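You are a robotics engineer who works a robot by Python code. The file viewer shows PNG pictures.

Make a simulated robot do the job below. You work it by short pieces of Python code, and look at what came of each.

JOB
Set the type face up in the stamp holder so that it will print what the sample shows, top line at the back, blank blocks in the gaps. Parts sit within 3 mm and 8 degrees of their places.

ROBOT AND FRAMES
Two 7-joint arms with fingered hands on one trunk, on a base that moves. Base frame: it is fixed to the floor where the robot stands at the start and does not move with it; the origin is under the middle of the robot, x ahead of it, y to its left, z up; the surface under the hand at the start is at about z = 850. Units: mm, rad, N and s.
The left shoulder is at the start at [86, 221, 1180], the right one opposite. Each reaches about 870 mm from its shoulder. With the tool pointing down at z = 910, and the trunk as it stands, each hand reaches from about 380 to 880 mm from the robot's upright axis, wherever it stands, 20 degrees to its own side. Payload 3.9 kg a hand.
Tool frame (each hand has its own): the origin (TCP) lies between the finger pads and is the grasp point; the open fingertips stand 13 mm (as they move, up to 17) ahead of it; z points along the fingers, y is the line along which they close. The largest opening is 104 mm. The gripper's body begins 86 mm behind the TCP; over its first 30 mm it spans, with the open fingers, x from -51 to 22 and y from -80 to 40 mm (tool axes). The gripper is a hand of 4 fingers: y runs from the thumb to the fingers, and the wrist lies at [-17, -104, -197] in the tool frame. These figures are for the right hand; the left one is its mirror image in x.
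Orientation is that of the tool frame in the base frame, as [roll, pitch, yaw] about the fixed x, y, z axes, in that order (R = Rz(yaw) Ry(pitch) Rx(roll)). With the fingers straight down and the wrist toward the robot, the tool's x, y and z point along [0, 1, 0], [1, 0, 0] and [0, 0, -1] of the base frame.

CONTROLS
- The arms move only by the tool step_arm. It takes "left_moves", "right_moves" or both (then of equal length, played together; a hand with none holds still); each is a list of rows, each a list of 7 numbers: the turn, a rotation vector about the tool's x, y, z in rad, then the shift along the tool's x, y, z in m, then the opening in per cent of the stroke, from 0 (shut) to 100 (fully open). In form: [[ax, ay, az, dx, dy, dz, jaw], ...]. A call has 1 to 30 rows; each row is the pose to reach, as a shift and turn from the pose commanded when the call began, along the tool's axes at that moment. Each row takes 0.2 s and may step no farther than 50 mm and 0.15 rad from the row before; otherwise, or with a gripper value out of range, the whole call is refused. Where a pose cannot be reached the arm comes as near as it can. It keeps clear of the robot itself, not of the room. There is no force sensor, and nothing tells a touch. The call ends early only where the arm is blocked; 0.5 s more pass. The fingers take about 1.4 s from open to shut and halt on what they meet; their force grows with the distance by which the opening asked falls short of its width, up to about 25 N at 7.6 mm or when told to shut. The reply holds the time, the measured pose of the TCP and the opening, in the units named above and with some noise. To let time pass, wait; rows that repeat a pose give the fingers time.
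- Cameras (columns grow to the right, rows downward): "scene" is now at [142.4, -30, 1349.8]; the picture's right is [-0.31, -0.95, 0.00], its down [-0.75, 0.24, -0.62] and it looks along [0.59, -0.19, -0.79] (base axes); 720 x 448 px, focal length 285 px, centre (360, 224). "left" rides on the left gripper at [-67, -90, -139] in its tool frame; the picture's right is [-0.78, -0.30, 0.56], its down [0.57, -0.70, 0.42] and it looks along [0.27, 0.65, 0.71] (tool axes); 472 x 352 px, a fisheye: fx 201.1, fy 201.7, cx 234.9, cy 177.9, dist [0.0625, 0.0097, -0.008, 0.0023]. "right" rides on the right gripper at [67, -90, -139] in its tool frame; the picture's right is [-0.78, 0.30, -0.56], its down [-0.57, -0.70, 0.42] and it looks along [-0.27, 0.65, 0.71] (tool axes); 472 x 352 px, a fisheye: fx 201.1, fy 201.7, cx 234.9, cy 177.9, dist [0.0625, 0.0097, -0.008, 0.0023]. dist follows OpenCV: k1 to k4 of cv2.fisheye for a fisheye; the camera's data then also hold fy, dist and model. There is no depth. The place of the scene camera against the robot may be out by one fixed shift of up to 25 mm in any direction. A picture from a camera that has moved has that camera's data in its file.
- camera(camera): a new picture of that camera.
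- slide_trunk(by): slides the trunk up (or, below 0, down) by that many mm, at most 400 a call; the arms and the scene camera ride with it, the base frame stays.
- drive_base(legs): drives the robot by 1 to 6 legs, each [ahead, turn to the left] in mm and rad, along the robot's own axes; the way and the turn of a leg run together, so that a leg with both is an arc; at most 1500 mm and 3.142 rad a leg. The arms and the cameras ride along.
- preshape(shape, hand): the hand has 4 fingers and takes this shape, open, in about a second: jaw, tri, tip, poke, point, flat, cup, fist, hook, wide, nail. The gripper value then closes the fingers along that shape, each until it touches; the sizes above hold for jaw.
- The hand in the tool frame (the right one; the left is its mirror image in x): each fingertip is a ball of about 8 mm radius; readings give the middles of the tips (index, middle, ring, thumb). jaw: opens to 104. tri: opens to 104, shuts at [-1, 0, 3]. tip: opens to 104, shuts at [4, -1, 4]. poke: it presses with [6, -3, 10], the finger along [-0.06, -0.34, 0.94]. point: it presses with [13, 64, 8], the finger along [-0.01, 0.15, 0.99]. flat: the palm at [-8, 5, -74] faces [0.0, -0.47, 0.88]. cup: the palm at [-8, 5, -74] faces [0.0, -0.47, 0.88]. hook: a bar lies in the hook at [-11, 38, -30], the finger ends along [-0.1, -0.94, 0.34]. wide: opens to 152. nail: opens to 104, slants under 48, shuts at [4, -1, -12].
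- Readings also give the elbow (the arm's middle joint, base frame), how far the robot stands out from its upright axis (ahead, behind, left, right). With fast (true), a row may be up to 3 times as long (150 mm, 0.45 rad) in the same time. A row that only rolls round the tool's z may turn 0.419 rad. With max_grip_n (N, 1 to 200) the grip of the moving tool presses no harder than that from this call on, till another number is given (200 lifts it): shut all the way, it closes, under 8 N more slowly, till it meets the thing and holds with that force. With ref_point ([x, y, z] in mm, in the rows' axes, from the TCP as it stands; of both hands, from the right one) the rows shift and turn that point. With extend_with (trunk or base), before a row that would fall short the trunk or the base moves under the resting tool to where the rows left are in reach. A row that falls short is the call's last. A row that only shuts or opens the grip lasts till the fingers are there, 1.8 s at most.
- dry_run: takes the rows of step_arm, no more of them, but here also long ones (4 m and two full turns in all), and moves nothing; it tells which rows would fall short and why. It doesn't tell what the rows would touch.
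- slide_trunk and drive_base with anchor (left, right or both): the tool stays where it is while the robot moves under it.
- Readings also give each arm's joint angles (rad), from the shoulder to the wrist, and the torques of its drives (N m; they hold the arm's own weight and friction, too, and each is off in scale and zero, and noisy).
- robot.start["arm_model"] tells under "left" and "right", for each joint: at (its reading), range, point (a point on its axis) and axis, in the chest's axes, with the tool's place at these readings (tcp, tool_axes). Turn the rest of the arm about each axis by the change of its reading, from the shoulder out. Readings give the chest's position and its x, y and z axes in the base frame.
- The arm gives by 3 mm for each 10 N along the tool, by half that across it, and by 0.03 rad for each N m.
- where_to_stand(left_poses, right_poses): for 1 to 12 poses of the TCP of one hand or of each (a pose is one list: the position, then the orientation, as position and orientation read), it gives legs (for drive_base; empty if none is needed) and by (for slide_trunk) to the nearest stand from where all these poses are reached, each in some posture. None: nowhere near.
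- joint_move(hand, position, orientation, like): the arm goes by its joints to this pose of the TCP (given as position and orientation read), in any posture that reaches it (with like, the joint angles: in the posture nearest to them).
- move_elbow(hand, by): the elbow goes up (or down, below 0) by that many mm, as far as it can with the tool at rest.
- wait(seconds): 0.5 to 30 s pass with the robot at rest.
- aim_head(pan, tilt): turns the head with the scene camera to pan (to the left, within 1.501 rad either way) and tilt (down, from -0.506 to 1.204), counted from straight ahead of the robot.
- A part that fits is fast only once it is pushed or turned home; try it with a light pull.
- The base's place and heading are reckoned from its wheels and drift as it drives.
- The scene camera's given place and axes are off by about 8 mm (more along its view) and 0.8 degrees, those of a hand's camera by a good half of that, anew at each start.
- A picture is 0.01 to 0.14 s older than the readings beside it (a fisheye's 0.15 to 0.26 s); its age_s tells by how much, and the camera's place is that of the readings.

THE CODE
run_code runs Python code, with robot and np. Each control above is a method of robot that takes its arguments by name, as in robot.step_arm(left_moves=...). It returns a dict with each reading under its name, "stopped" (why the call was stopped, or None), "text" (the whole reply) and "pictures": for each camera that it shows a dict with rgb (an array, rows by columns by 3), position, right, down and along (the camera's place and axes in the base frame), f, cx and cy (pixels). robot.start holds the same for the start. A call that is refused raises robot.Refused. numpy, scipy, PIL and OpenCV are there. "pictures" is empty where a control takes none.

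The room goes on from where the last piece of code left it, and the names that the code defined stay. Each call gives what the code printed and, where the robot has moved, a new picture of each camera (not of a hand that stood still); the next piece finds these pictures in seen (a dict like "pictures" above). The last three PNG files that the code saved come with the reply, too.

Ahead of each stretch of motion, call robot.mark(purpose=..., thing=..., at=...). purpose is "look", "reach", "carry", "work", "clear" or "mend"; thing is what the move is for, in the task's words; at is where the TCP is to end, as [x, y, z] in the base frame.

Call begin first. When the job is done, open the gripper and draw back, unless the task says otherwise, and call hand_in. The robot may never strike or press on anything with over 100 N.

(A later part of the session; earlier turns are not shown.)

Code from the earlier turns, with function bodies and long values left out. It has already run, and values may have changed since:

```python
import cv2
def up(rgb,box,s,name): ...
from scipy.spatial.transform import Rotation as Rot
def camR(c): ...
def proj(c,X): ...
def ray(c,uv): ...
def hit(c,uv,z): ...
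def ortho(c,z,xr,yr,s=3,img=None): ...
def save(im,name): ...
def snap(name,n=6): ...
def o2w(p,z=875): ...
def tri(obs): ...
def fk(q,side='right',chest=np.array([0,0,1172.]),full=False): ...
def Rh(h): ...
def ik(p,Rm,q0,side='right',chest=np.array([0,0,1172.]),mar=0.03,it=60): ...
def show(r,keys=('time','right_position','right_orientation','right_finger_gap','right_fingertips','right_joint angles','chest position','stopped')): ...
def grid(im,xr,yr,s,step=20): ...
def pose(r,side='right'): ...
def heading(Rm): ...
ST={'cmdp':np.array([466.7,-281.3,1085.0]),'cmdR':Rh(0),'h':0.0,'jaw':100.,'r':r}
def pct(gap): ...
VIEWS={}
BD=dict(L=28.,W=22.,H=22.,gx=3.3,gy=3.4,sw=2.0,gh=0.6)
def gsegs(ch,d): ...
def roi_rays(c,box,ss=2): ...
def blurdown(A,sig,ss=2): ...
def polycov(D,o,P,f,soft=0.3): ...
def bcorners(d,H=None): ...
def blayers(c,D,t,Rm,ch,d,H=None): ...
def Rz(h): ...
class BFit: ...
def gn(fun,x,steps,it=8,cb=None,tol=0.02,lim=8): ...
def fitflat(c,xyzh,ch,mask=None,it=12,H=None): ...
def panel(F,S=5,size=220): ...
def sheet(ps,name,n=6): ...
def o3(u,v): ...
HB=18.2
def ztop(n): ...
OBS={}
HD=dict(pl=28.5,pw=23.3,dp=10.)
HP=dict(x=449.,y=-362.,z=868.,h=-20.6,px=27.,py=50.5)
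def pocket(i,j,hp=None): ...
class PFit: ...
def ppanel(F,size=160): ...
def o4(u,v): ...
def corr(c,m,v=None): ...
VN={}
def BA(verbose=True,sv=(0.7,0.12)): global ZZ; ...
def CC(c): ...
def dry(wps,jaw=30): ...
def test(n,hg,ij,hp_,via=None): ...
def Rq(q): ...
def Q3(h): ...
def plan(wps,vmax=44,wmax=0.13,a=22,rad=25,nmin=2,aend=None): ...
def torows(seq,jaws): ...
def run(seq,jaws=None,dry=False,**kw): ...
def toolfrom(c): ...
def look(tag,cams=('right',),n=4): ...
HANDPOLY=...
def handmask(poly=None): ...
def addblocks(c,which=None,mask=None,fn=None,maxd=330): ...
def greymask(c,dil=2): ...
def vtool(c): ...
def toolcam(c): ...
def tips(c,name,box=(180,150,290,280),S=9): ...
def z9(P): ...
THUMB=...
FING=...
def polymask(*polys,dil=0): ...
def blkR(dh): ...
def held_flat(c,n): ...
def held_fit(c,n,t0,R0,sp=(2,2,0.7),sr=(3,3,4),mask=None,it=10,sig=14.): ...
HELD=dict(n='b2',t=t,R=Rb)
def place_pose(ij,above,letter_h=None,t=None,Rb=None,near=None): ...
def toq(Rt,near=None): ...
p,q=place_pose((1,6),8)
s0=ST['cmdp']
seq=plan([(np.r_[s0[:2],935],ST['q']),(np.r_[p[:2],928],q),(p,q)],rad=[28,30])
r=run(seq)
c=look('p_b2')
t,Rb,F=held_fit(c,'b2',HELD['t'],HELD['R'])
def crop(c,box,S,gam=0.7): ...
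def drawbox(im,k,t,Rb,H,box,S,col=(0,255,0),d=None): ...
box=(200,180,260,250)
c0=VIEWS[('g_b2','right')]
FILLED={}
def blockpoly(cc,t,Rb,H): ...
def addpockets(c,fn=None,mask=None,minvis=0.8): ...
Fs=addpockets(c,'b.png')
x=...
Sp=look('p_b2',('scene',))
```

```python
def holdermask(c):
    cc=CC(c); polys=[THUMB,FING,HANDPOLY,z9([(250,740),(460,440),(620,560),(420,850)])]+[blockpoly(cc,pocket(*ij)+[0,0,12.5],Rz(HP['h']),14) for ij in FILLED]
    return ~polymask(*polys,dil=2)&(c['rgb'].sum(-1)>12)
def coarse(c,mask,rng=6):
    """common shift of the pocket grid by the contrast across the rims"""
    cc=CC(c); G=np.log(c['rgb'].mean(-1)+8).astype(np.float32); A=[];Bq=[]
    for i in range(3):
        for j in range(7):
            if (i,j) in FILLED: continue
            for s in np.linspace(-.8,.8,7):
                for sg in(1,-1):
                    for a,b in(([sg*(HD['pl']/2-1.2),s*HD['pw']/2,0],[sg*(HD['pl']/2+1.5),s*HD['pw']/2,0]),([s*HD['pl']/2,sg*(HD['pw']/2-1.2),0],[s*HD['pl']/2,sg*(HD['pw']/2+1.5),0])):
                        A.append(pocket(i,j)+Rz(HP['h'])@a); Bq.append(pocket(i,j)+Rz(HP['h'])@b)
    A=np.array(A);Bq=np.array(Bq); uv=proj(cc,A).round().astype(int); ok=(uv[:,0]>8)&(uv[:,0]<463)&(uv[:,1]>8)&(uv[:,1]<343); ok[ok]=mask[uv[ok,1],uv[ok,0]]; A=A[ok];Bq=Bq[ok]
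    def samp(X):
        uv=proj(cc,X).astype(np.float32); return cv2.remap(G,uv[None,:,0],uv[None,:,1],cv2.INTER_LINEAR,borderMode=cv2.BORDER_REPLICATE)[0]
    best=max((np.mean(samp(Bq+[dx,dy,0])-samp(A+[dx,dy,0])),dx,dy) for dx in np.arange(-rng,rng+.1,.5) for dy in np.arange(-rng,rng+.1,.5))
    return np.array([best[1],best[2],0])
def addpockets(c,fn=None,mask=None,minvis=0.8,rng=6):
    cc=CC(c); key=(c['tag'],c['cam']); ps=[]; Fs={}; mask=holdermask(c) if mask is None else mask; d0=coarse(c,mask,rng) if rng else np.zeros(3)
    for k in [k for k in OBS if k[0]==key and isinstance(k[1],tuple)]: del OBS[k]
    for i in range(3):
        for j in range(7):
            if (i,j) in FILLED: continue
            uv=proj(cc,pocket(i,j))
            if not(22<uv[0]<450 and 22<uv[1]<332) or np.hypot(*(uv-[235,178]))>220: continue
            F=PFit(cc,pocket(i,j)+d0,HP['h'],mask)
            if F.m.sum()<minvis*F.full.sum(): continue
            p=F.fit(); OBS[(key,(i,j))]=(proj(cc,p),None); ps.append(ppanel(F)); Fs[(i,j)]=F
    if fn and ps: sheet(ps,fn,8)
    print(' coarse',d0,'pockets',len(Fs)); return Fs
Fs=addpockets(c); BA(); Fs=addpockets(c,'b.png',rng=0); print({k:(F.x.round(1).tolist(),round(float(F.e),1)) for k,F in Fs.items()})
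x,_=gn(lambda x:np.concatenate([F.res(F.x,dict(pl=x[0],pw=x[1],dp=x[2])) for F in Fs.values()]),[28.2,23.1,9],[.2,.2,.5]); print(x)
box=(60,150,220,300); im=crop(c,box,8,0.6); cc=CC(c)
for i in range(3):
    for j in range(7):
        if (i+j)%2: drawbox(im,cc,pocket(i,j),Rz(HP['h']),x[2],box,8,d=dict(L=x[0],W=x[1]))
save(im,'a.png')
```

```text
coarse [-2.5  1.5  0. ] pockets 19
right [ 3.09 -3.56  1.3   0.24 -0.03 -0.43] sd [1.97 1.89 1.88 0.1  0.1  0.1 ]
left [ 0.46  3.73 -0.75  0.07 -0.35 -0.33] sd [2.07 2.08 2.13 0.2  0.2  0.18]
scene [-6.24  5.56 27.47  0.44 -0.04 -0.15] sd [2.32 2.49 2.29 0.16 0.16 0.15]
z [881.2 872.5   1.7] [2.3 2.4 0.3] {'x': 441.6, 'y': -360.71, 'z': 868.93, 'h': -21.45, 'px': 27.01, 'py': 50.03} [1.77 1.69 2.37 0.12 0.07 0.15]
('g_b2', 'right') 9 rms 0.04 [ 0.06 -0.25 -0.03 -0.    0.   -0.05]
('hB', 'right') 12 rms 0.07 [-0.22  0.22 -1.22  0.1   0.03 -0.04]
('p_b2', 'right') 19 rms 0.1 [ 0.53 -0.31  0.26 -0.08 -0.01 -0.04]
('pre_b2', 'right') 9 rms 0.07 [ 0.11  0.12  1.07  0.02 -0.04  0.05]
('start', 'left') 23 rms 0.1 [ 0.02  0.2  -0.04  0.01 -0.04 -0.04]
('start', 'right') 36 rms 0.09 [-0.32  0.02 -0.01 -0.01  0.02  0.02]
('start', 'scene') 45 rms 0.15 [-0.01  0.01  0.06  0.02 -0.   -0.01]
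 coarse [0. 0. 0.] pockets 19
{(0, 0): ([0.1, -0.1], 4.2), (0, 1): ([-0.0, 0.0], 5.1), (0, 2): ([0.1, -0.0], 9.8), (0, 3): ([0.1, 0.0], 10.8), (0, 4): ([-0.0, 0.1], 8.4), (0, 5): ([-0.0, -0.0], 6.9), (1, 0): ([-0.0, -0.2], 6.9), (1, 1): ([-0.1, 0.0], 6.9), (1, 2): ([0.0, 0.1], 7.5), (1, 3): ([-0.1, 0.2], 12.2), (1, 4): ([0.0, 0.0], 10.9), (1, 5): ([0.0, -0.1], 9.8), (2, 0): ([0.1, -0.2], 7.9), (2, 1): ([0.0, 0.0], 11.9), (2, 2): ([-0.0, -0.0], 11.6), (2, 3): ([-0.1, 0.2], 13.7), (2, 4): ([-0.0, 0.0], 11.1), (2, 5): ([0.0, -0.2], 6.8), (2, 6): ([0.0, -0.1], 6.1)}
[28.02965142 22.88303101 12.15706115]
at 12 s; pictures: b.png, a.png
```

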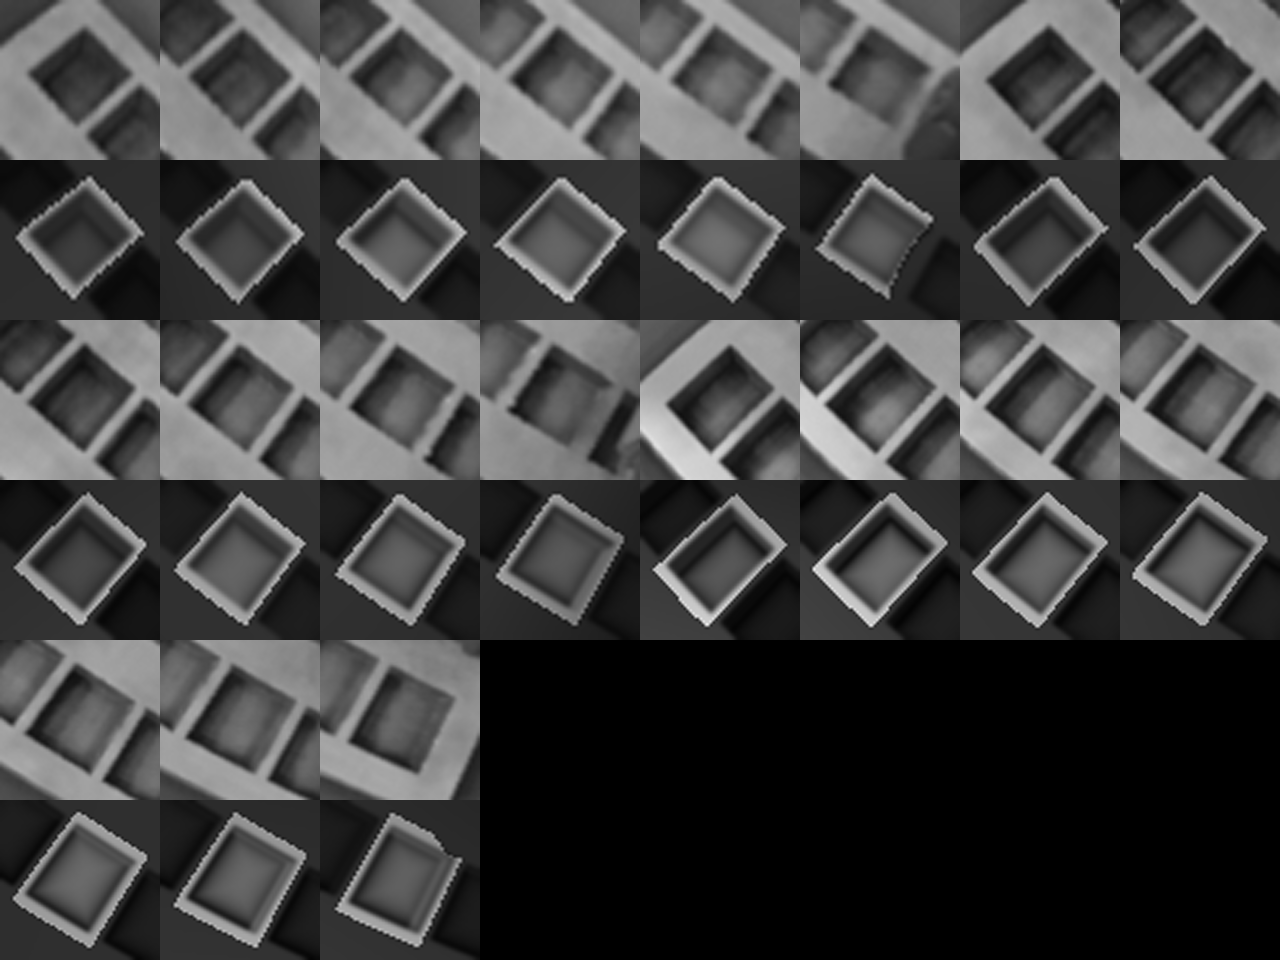

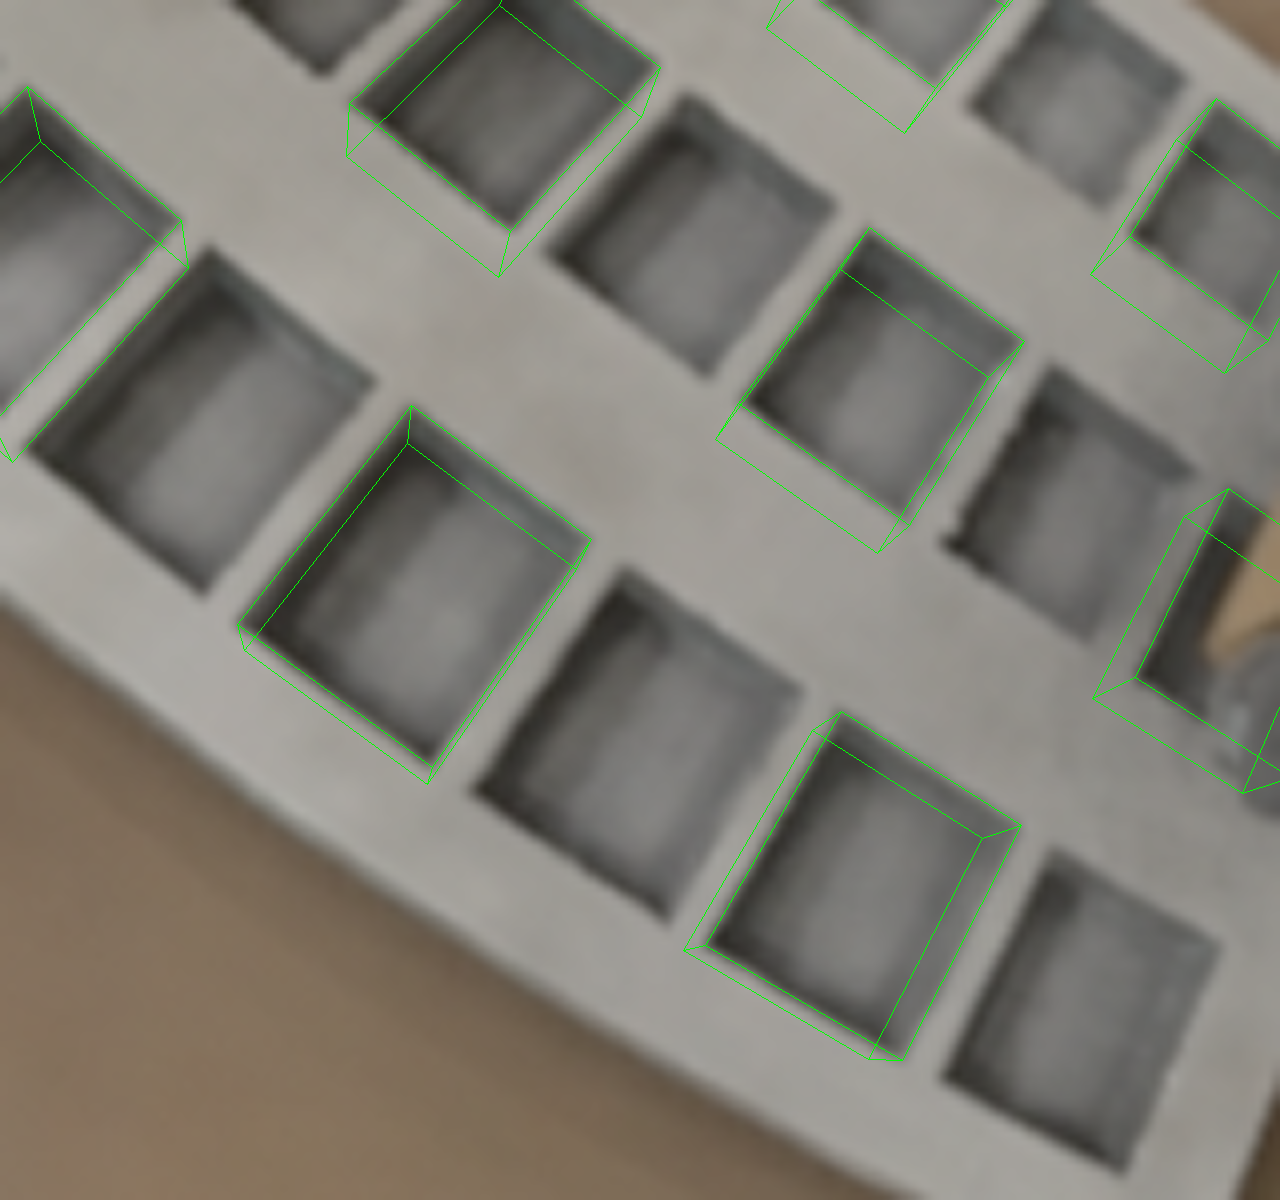

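```python
HD.update(pl=28.05,pw=22.9,dp=12.); HB=18.6
def cmat(wl): return np.array([[1,1,1]]*1+[[1,0,-1],[1,-2,1]],float).T/np.array([np.sqrt(3)/wl,np.sqrt(2),np.sqrt(6)])
def held_fit(c,n,t0,R0,sp=(1.5,1.5,0.6),sr=(2.5,2.5,3),mask=None,it=10,sig=8.,wl=0.35,k=None,quiet=False):
    k=toolcam(c) if k is None else k; H=HB if n[0]=='b' else BD['H']
    F=BFit(k,t0,R0,n[0],H=H,mask=~polymask(THUMB) if mask is None else mask,pad=2); I0=F.I; F.I=I0@cmat(wl)
    P=lambda x:(t0+x[:3],Rot.from_rotvec(np.radians(x[3:])).as_matrix()@R0)
    def cb(x,kk):
        if kk in(2,4,6): F.setmask(*P(x))
        if kk>=2: F.reweight(*P(x),k=8.)
    x,Hs=gn(lambda x:np.r_[F.res(*P(x)).ravel()/sig,x/np.r_[sp,sr]],np.zeros(6),[.15,.15,.15,.5,.5,.5],it,cb)
    F.pose=P(x); F.reweight(*F.pose); e=np.sqrt(np.mean(np.minimum(F.e,40)**2)); F.I=I0; F.x=x
    db=(F.pose[0]+F.pose[1]@[0,0,-H])-(t0+R0@[0,0,-H])
    if not quiet: print(' held change',x.round(2),'bottom',db.round(2),'e',e.round(1))
    return F.pose[0],F.pose[1],F
c0=VIEWS[('g_b2','right')]
t0,R0_,F0=held_flat(c0,'b2')
for wl in(1,.35,.1):
    ta,Ra,Fa=held_fit(c0,'b2',t0,R0_,wl=wl); tb,Rb,Fb=held_fit(c,'b2',t0,R0_,wl=wl)
tb,Rb,Fb=held_fit(c,'b2',t0,R0_)
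def rel(c,ij,t,Rb):
    """bottom centre of the held block in the pocket's frame (to back, to left, up), its turn and tilt"""
    p,Rm=vtool(c); H=HB if HELD['n'][0]=='b' else BD['H']; Rh_=Rz(HP['h']); Rw=Rm@Rb
    b=Rh_.T@(p+Rm@t+Rw@[0,0,-H]-pocket(*ij)); rv=np.degrees(Rot.from_matrix(Rh_.T@Rw@Rz(HELD.get('flip',0)).T).as_rotvec()); return b,rv
print('as gripped',*[v.round(2) for v in rel(c,(1,6),t0,R0_)]); print('now',*[v.round(2) for v in rel(c,(1,6),tb,Rb)])
addpockets(Sp,mask=~polymask()[:1,:1].repeat(448,0).repeat(720,1)&(np.arange(720)[None]<500),rng=0) if False else None
p,Rm=vtool(c); print('vis-cmd',(p-ST['cmdp']).round(2)); box=(490,185,535,230); k=CC(Sp)
im=crop(Sp,box,16); drawbox(im,k,p+Rm@tb,Rm@Rb,HB,box,16); drawbox(im,k,pocket(1,6),Rz(HP['h']),0.01,box,16,(255,0,0),dict(L=HD['pl'],W=HD['pw'])); drawbox(im,k,pocket(1,5),Rz(HP['h']),0.01,box,16,(255,0,0),dict(L=HD['pl'],W=HD['pw']))
box2=(200,185,260,245); im2=drawbox(crop(c,box2,12),toolcam(c),tb,Rb,HB,box2,12); save(np.hstack([im,im2]),'a.png')
```

```text
b2 moved [ 0.1 -0.1  0.  -2.8] in tool [-1.12  0.71 -1.64] dh -2.5 e 10.7
 held change [ 0.2  -0.49 -0.6   0.03  0.46  0.29] bottom [ 0.35 -0.5  -0.6 ] e 10.5
 held change [-0.93 -0.3  -0.89  2.61  3.8   2.16] bottom [ 0.32 -1.12 -0.96] e 11.3
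 held change [-0.06 -0.25 -0.03 -0.4   0.43  0.84] bottom [ 0.08 -0.12 -0.03] e 4.1
 held change [-1.19  0.03 -0.26  2.44  3.22  2.77] bottom [-0.13 -0.73 -0.31] e 4.4
 held change [-0.28 -0.21  0.28 -0.58 -0.37  1.83] bottom [-0.4  -0.02  0.28] e 2.3
 held change [-1.12  0.22 -0.29  2.76  2.19  2.88] bottom [-0.38 -0.66 -0.33] e 2.3
 held change [-1.19  0.03 -0.26  2.44  3.22  2.77] bottom [-0.13 -0.73 -0.31] e 4.4
as gripped [ 2.82 -2.38  8.52] [-0.03 -0.04 -0.08]
now [ 2.09 -2.54  8.83] [ 3.09  2.53 -2.85]
vis-cmd [ 0.29 -1.81  0.81]
at 12 s; pictures: a.png
```

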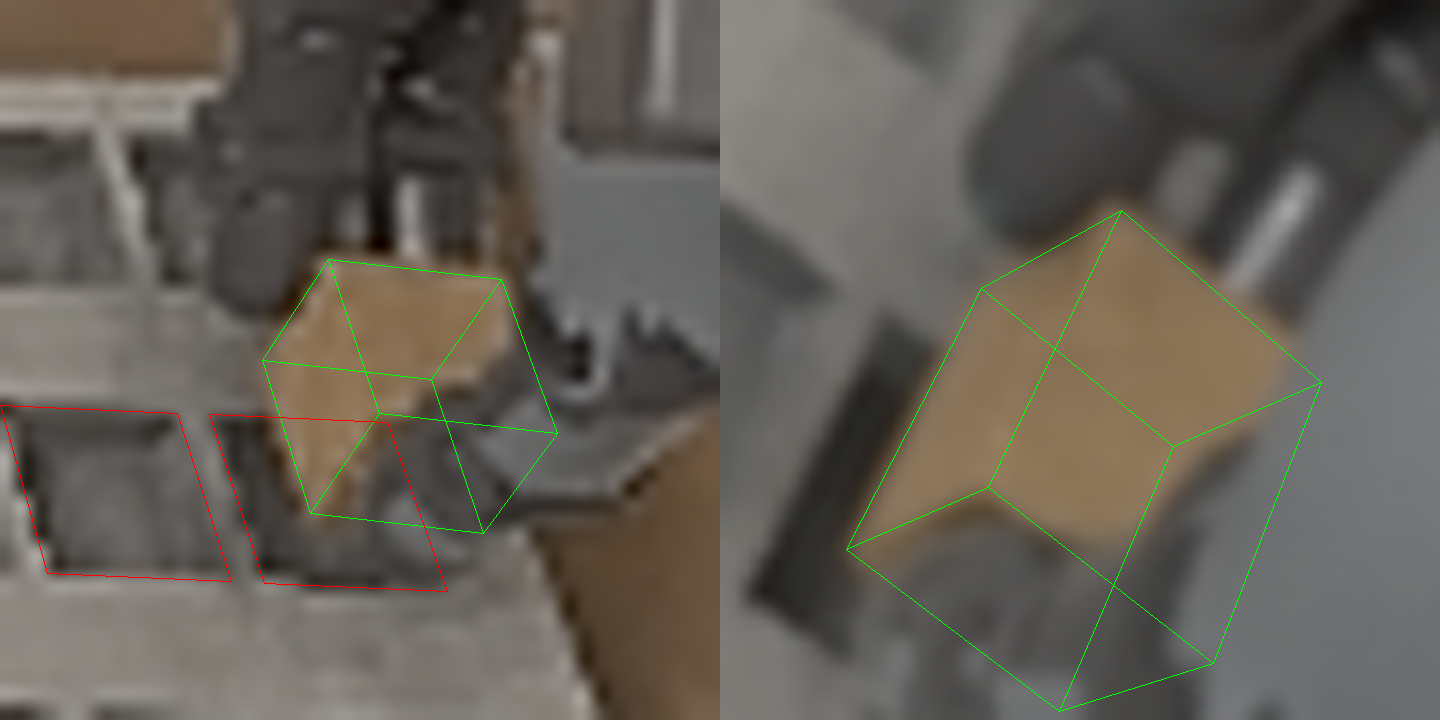

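```python
class GFit(BFit):
    """held block before a grey background"""
    wl=0.3
    def res(s,t,Rm,d=None,full=False):
        A=s.lay(t,Rm,d); bg=1-A.sum(-1,keepdims=True); M=cmat(s.wl); Y=s.I@M
        Fg=np.concatenate([A,A[...,:1]*s.U[...,None],A[...,:1]*s.V[...,None]],-1); out=[]
        for Bs,ch in((np.concatenate([Fg,bg*s.sec],-1),[0]),(np.concatenate([Fg,bg],-1),[1,2])):
            a=Bs[s.m]*s.w[:,None]; y=Y[s.m][:,ch]*s.w[:,None]; co=np.linalg.solve(a.T@a+1e-3*np.eye(a.shape[1]),a.T@y); out.append(Bs@co if full else y-a@co)
        out=np.concatenate(out,-1); return out@np.linalg.inv(M) if full else out
    def reweight(s,t,Rm,d=None,k=8.):
        s.e=np.linalg.norm(((s.res(t,Rm,d,True)-s.I)@cmat(s.wl))[s.m],axis=1); s.w=1/np.sqrt(1+(s.e/k)**2)
def held_fit(c,n,t0,R0,sp=(1.5,1.5,0.6),sr=(2.5,2.5,3),mask=None,it=10,sig=8.,k=None,quiet=False,cls=GFit,pad=3):
    k=toolcam(c) if k is None else k; H=HB if n[0]=='b' else BD['H']
    F=cls(k,t0,R0,n[0],H=H,mask=~polymask(THUMB) if mask is None else mask,pad=pad)
    P=lambda x:(t0+x[:3],Rot.from_rotvec(np.radians(x[3:])).as_matrix()@R0)
    def cb(x,kk):
        if kk in(2,4,6): F.setmask(*P(x))
        if kk>=2: F.reweight(*P(x))
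    x,Hs=gn(lambda x:np.r_[F.res(*P(x)).ravel()/sig,x/np.r_[sp,sr]],np.zeros(6),[.15,.15,.15,.5,.5,.5],it,cb)
    F.pose=P(x); F.reweight(*F.pose); e=np.sqrt(np.mean(np.minimum(F.e,40)**2)); F.x=x
    db=(F.pose[0]+F.pose[1]@[0,0,-H])-(t0+R0@[0,0,-H])
    if not quiet: print(' held change',x.round(2),'bottom',db.round(2),'e',e.round(1))
    return F.pose[0],F.pose[1],F
THUMB=np.r_[z9([(275,800),(305,755),(345,725),(400,712),(430,730),(470,730),(500,680),(575,620),(610,545),(665,450),(800,310),(960,235)]),THUMB[12:]]
tb,Rb,Fb=held_fit(c,'b2',t0,R0_); print('now',*[v.round(2) for v in rel(c,(1,6),tb,Rb)])
tb2,Rb2,Fb2=held_fit(c,'b2',t0,R0_,sr=(.01,.01,3)); print('no tilt',*[v.round(2) for v in rel(c,(1,6),tb2,Rb2)])
box2=(200,185,260,245); ch=dict(c); ch['rgb']=np.repeat(np.clip((c['rgb'][...,0]-c['rgb'][...,2])*3+20,0,255)[...,None],3,-1)
ims=[drawbox(crop(q,box2,11,g),toolcam(c),tt,RR,HB,box2,11) for tt,RR in((tb,Rb),(tb2,Rb2)) for q,g in((c,.7),(ch,1))]
for im in ims: cv2.polylines(im,[((THUMB-box2[:2]+.5)*11).astype(np.int32)],True,(255,0,0),1)
save(np.vstack([np.hstack(ims[:2]),np.hstack(ims[2:])]),'a.png')
```

```text
held change [-1.29  0.24 -0.45  2.25  3.73  2.26] bottom [-0.07 -0.46 -0.51] e 4.8
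now [ 2.36 -2.46  9.02] [ 3.61  2.36 -2.34]
 held change [-0.51  0.18 -0.39  0.    0.    2.24] bottom [-0.51  0.18 -0.39] e 5.4
no tilt [ 3.02 -2.88  8.91] [-0.02 -0.04 -2.32]
at 12 s; pictures: a.png
```

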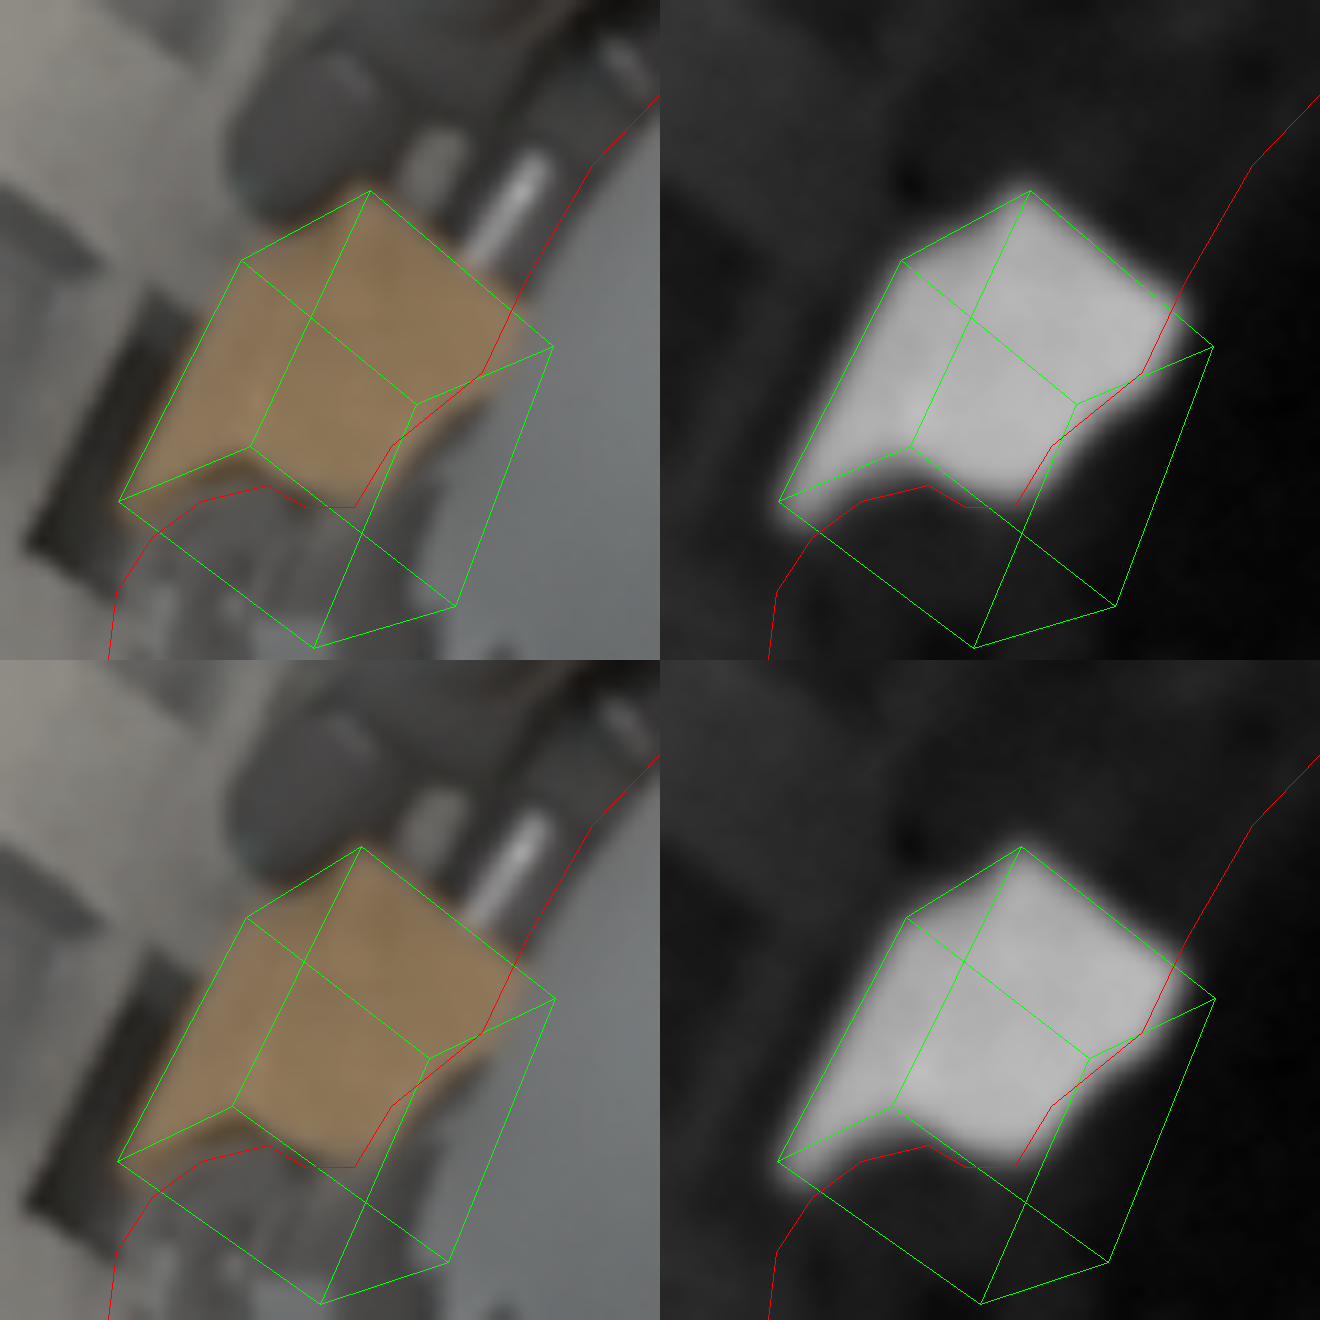

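```python
def corrected(c,ij,b,rv,above,tilt_gain=0.0):
    """commanded pose that brings the block's foot from (b, rv) to the pocket's middle, 'above' mm over the rim"""
    p,Rm=vtool(c); Rh_=Rz(HP['h']); foot=pocket(*ij)+Rh_@b
    dR=Rot.from_rotvec(Rh_@np.radians(-np.array(rv)*[tilt_gain,tilt_gain,1])).as_matrix()
    pn=pocket(*ij)+[0,0,above]+dR@(p-foot)
    return c['cmd'][0]+(pn-p),toq(dR@c['cmd'][1],ST['h'])
b=np.array([2.7,-2.6,9.0]); rv=np.array([1.8,1.2,-2.2])
pn,qn=corrected(c,(1,6),b,rv,2.5,0.5); print(pn,qn)
r=run(plan([(pn,qn)],nmin=2)); c=look('p2_b2')
Fs=addpockets(c,rng=3); BA(False); print(VN[('p2_b2','right')].round(2),(vtool(c)[0]-ST['cmdp']).round(2))
tb,Rb,Fb=held_fit(c,'b2',t0,R0_); print('now',*[v.round(2) for v in rel(c,(1,6),tb,Rb)])
tb2,Rb2,Fb2=held_fit(c,'b2',t0,R0_,sr=(.01,.01,3)); print('no tilt',*[v.round(2) for v in rel(c,(1,6),tb2,Rb2)])
box2=(195,185,260,250); im=crop(c,box2,11); im2=drawbox(im.copy(),toolcam(c),tb2,Rb2,HB,box2,11); drawbox(im2,CC(c),pocket(1,6),Rz(HP['h']),0.01,box2,11,(255,0,0),dict(L=HD['pl'],W=HD['pw'])); save(np.hstack([im,im2]),'a.png')
```

```text
[ 411.42866854 -432.56415632  887.06872813] [-16.65304557  -0.54069545  -0.9367522 ]
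t 12.7 rows 2 p [ 410.9 -433.   887.5] err [-0.5 -0.4  0.4] rot [ 0.16  0.06 -0.06] gap 21.8 chest [-0.2, 0.3, 1169.9] q [ 0.28  2.25 -1.13  2.37  0.17 -0.39  1.97]
 cam-derived tool - cmd [ 1.3 -1.   1.3] [ 0.07 -0.12 -0.18]
 coarse [0.5 0.  0. ] pockets 18
[-0.01  0.33 -0.02  0.03 -0.   -0.01] [ 0.91 -1.12  1.17]
 held change [-1.37  0.8  -0.03  1.38  1.26  1.46] bottom [-0.96  0.36 -0.04] e 4.2
now [0.58 0.13 2.18] [0.57 0.94 0.64]
 held change [-1.05  0.55 -0.15  0.    0.    1.66] bottom [-1.04  0.56 -0.15] e 4.3
no tilt [0.78 0.06 2.29] [-0.59 -0.52  0.44]
at 13 s; pictures: scene, right, a.png
```

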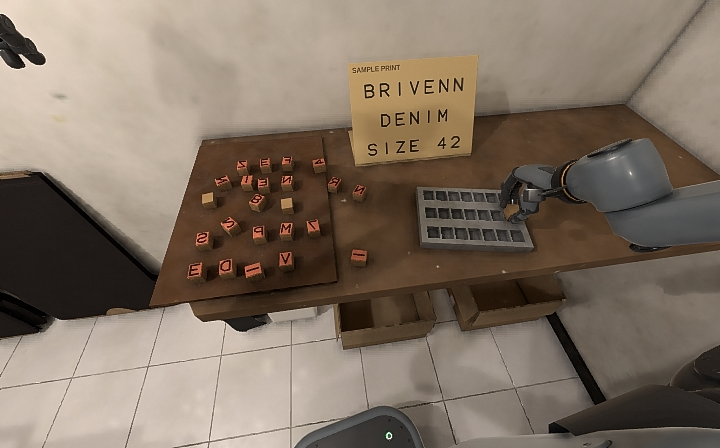

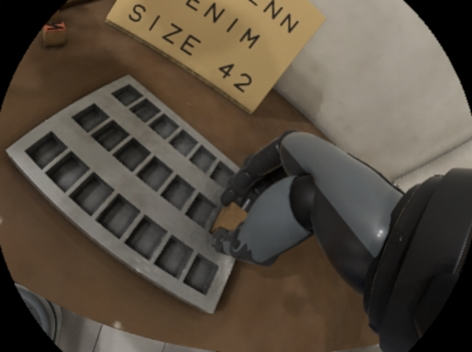

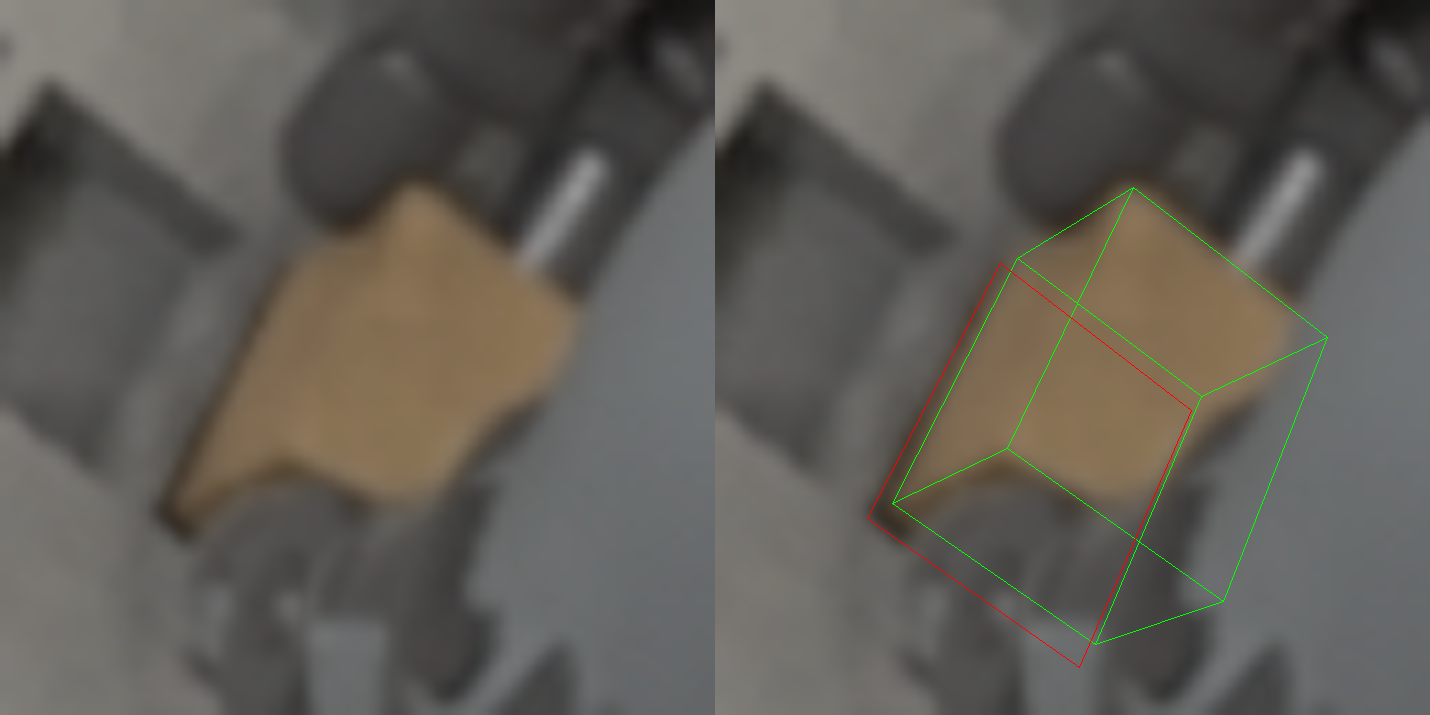

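```python
b=np.array([0.45,0.1,2.25]); rv=np.array([0,0,0.3])
p1,q1=corrected(c,(1,6),b,rv,0.8); p2,q2=corrected(c,(1,6),b,rv,-5.0)
r=run([(p1,q1),((p1+p2)/2,q2),(p2,q2)]); c=look('i_b2'); print(r['right_fingertips'])
Fs=addpockets(c,rng=3); BA(False); print((vtool(c)[0]-ST['cmdp']).round(2))
cp=VIEWS[('p2_b2','right')]
im=crop(c,box2,11); im2=drawbox(im.copy(),toolcam(c),tb2,Rb2,HB,box2,11); drawbox(im2,CC(c),pocket(1,6),Rz(HP['h']),0.01,box2,11,(255,0,0),dict(L=HD['pl'],W=HD['pw'])); save(np.hstack([im,im2]),'a.png')
print('as held',*[v.round(2) for v in rel(c,(1,6),tb2,Rb2)])
```

```text
t 13.8 rows 3 p [ 411.9 -432.6  884.4] err [ 0.9 -0.1  4.6] rot [0.18 0.12 0.35] gap 21.1 chest [-1.0, 1.1, 1170.4] q [ 0.28  2.23 -1.13  2.36  0.17 -0.39  1.97]
 cam-derived tool - cmd [1.8 0.3 4.8] [ 0.15 -0.04  0.16]
[[9.1, 19.8, 3.3], [-10.7, 18.9, 3.8], [-29.4, -3.5, -65.3], [-0.2, -18.9, 3.0]]
 coarse [1. 1. 0.] pockets 18
[ 1.26 -0.43  4.78]
as held [ 0.15  0.38 -1.65] [-0.62 -0.45  0.59]
at 14 s; pictures: scene, right, a.png
```

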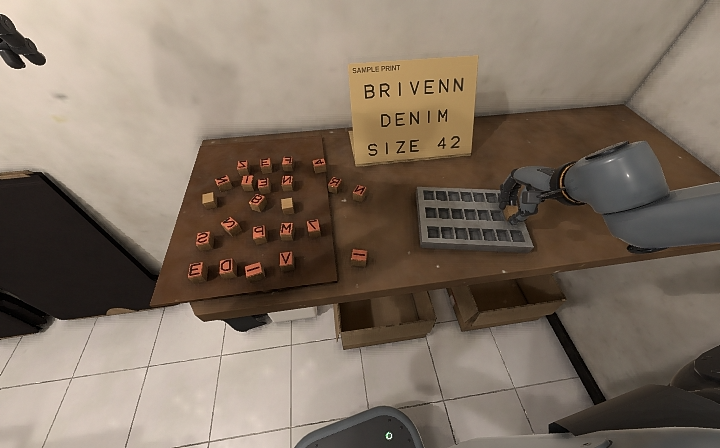

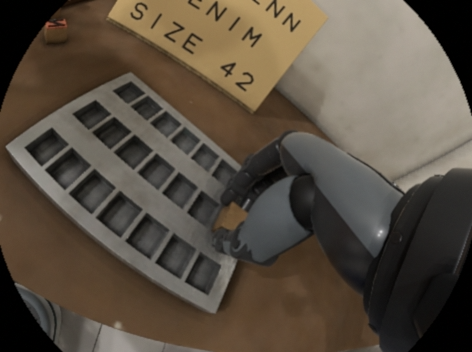

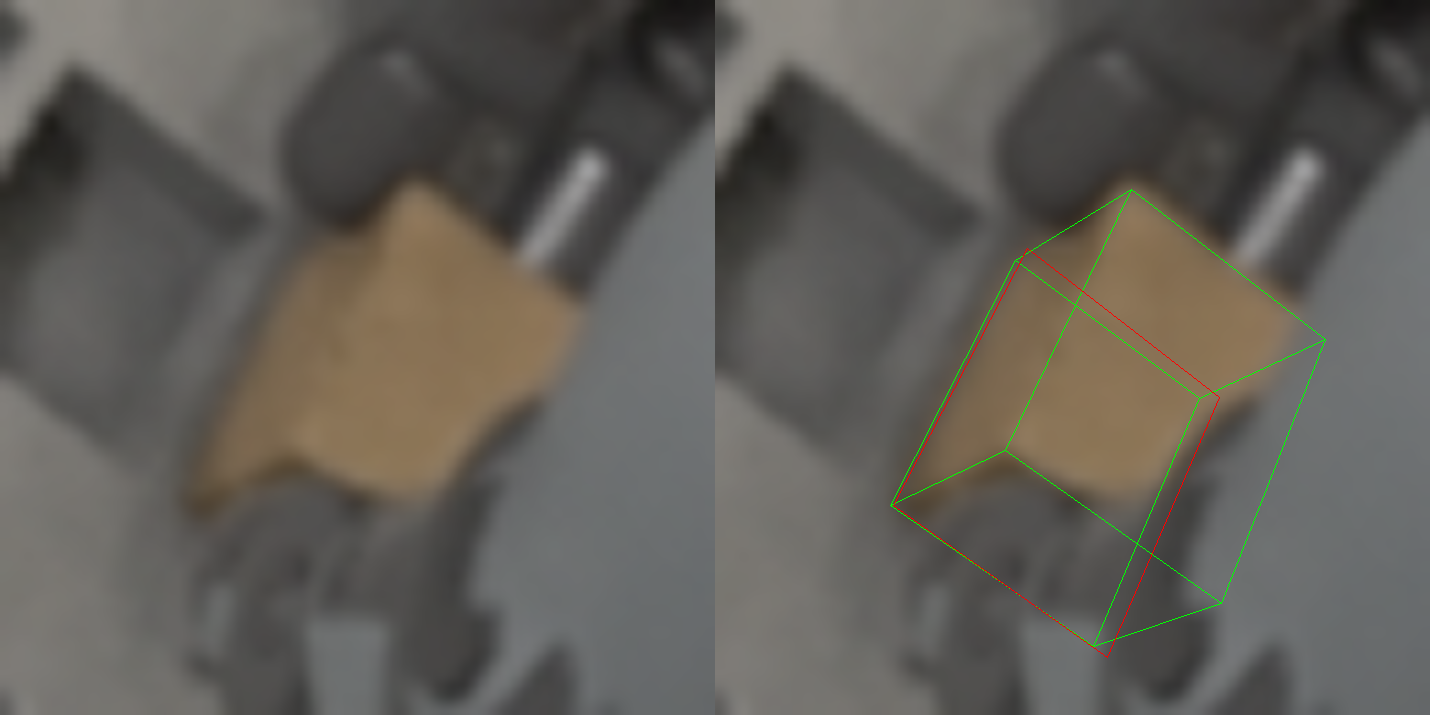

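```python
robot.mark(purpose='clear',thing='blank block',at=(ST['cmdp']+[0,0,3]).round().tolist())
p1=ST['cmdp']+[0,0,3.0]; q1=ST['q']
r=run([(p1,q1),(p1,q1)],[0,pct(35)]); c=look('o_b2'); print(r['right_fingertips'])
Fs=addpockets(c,rng=3); BA(False); print((vtool(c)[0]-ST['cmdp']).round(2))
im=crop(c,box2,11); im2=drawbox(im.copy(),CC(c),pocket(1,6)+[0,0,HB-12],Rz(HP['h']),HB-12,box2,11); save(np.hstack([im,im2]),'a.png'); tips(c,'b.png')
```

```text
t 15.5 rows 2 p [ 412.  -432.5  884.1] err [ 1.  -0.   1.3] rot [0.16 0.06 0.24] gap 38.0 chest [-1.0, -0.6, 1169.5] q [ 0.28  2.23 -1.14  2.36  0.16 -0.39  1.98]
 cam-derived tool - cmd [1.9 0.4 1.3] [ 0.17 -0.12  0.11]
[[8.2, 26.6, 4.9], [-11.2, 24.7, 4.8], [-29.5, -7.4, -53.9], [-0.1, -28.7, 3.7]]
 coarse [1.  0.5 0. ] pockets 18
[ 1.41 -0.1   1.38]
at 15 s; pictures: scene, right, a.png, b.png
```

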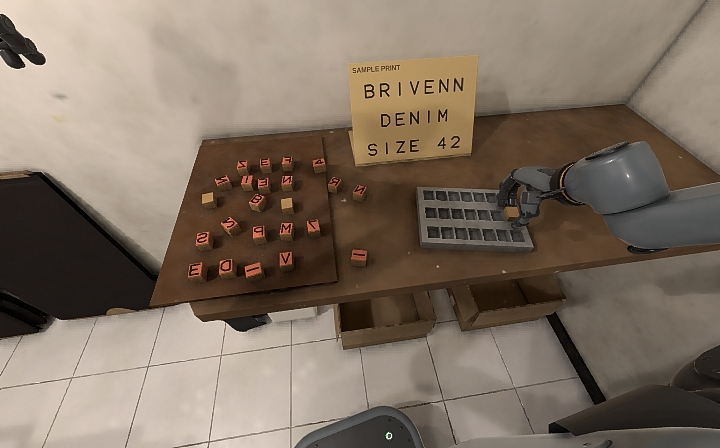

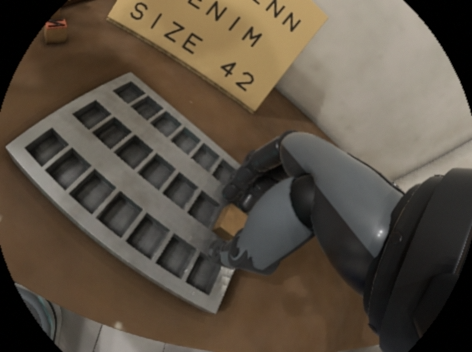

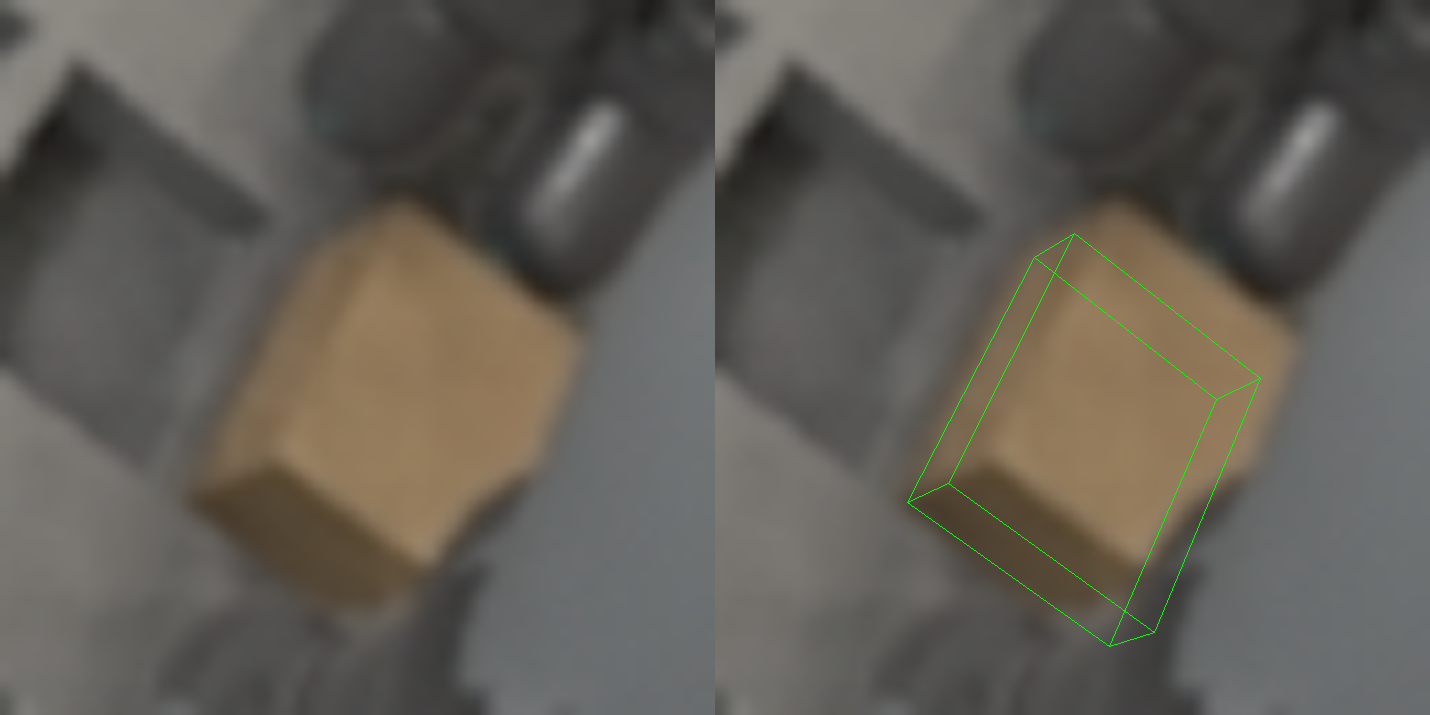

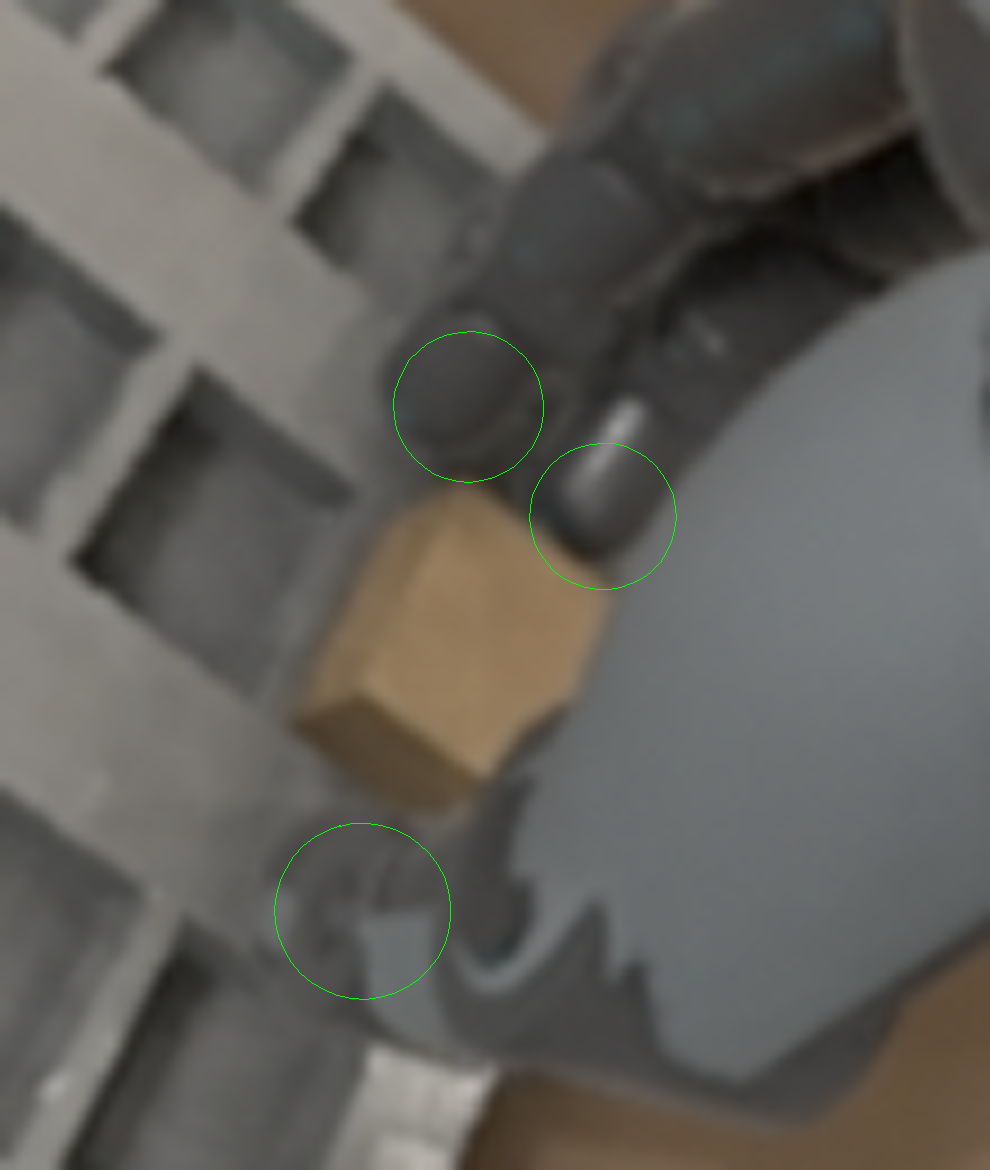

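```python
def seated_fit(c,ij,ch,flip=0,top0=10,mask=None,sp=(1,1,5),sr=(5,5,3),it=12,cls=BFit):
    cc=CC(c); t0=pocket(*ij)+[0,0,top0]; R0=Rz(HP['h']+flip); Rh_=Rz(HP['h'])
    F=cls(cc,t0,R0,ch,H=top0,mask=mask,pad=2)
    def P(x):
        F.H=max(top0+x[2],0.5); return t0+Rh_@x[:3],Rh_@Rot.from_rotvec(np.radians(x[3:])).as_matrix()@Rh_.T@R0
    def cb(x,kk):
        if kk in(2,4,6): F.setmask(*P(x))
        if kk>=2: F.reweight(*P(x))
    x,Hs=gn(lambda x:np.r_[F.res(*P(x)).ravel()/12,x/np.r_[sp,sr]],np.zeros(6),[.15,.15,.2,.5,.5,.5],it,cb); F.pose=P(x); F.reweight(*F.pose); x[2]+=top0
    F.x=x; F.rms=np.sqrt(np.mean(np.minimum(F.e,40)**2)); return x,F
THO=np.r_[z9([(270,900),(330,830),(440,815),(490,770),(570,690),(610,570),(665,450),(800,310),(960,235)]),THUMB[12:]]
for sp,sr in(((1,1,5),(5,5,3)),((3,3,5),(15,15,5)),((.5,.5,5),(.01,.01,3))):
    x,F=seated_fit(c,(1,6),'b',top0=14,mask=~polymask(THO),sp=sp,sr=sr); print(x.round(2),F.rms.round(1))
Sp=look('o_b2',('scene',)); box=(490,190,535,235); k=CC(Sp); im=crop(Sp,box,16); drawbox(im,k,*F.pose,F.H,box,16)
save(np.hstack([im[:715],drawbox(crop(c,box2,11),CC(c),*F.pose,F.H,box2,11)]),'a.png')
box=(0,95,130,215); im=crop(c,box,10,0.55); save(im,'b.png')
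```

```text
[-1.22  1.01 15.91 -2.76 -0.42 -1.91] 7.3
[-1.34  1.08 16.09 -2.97 -0.35 -2.04] 7.3
[-0.76  0.63 15.01 -0.   -0.   -1.03] 7.5
at 15 s; pictures: a.png, b.png
```

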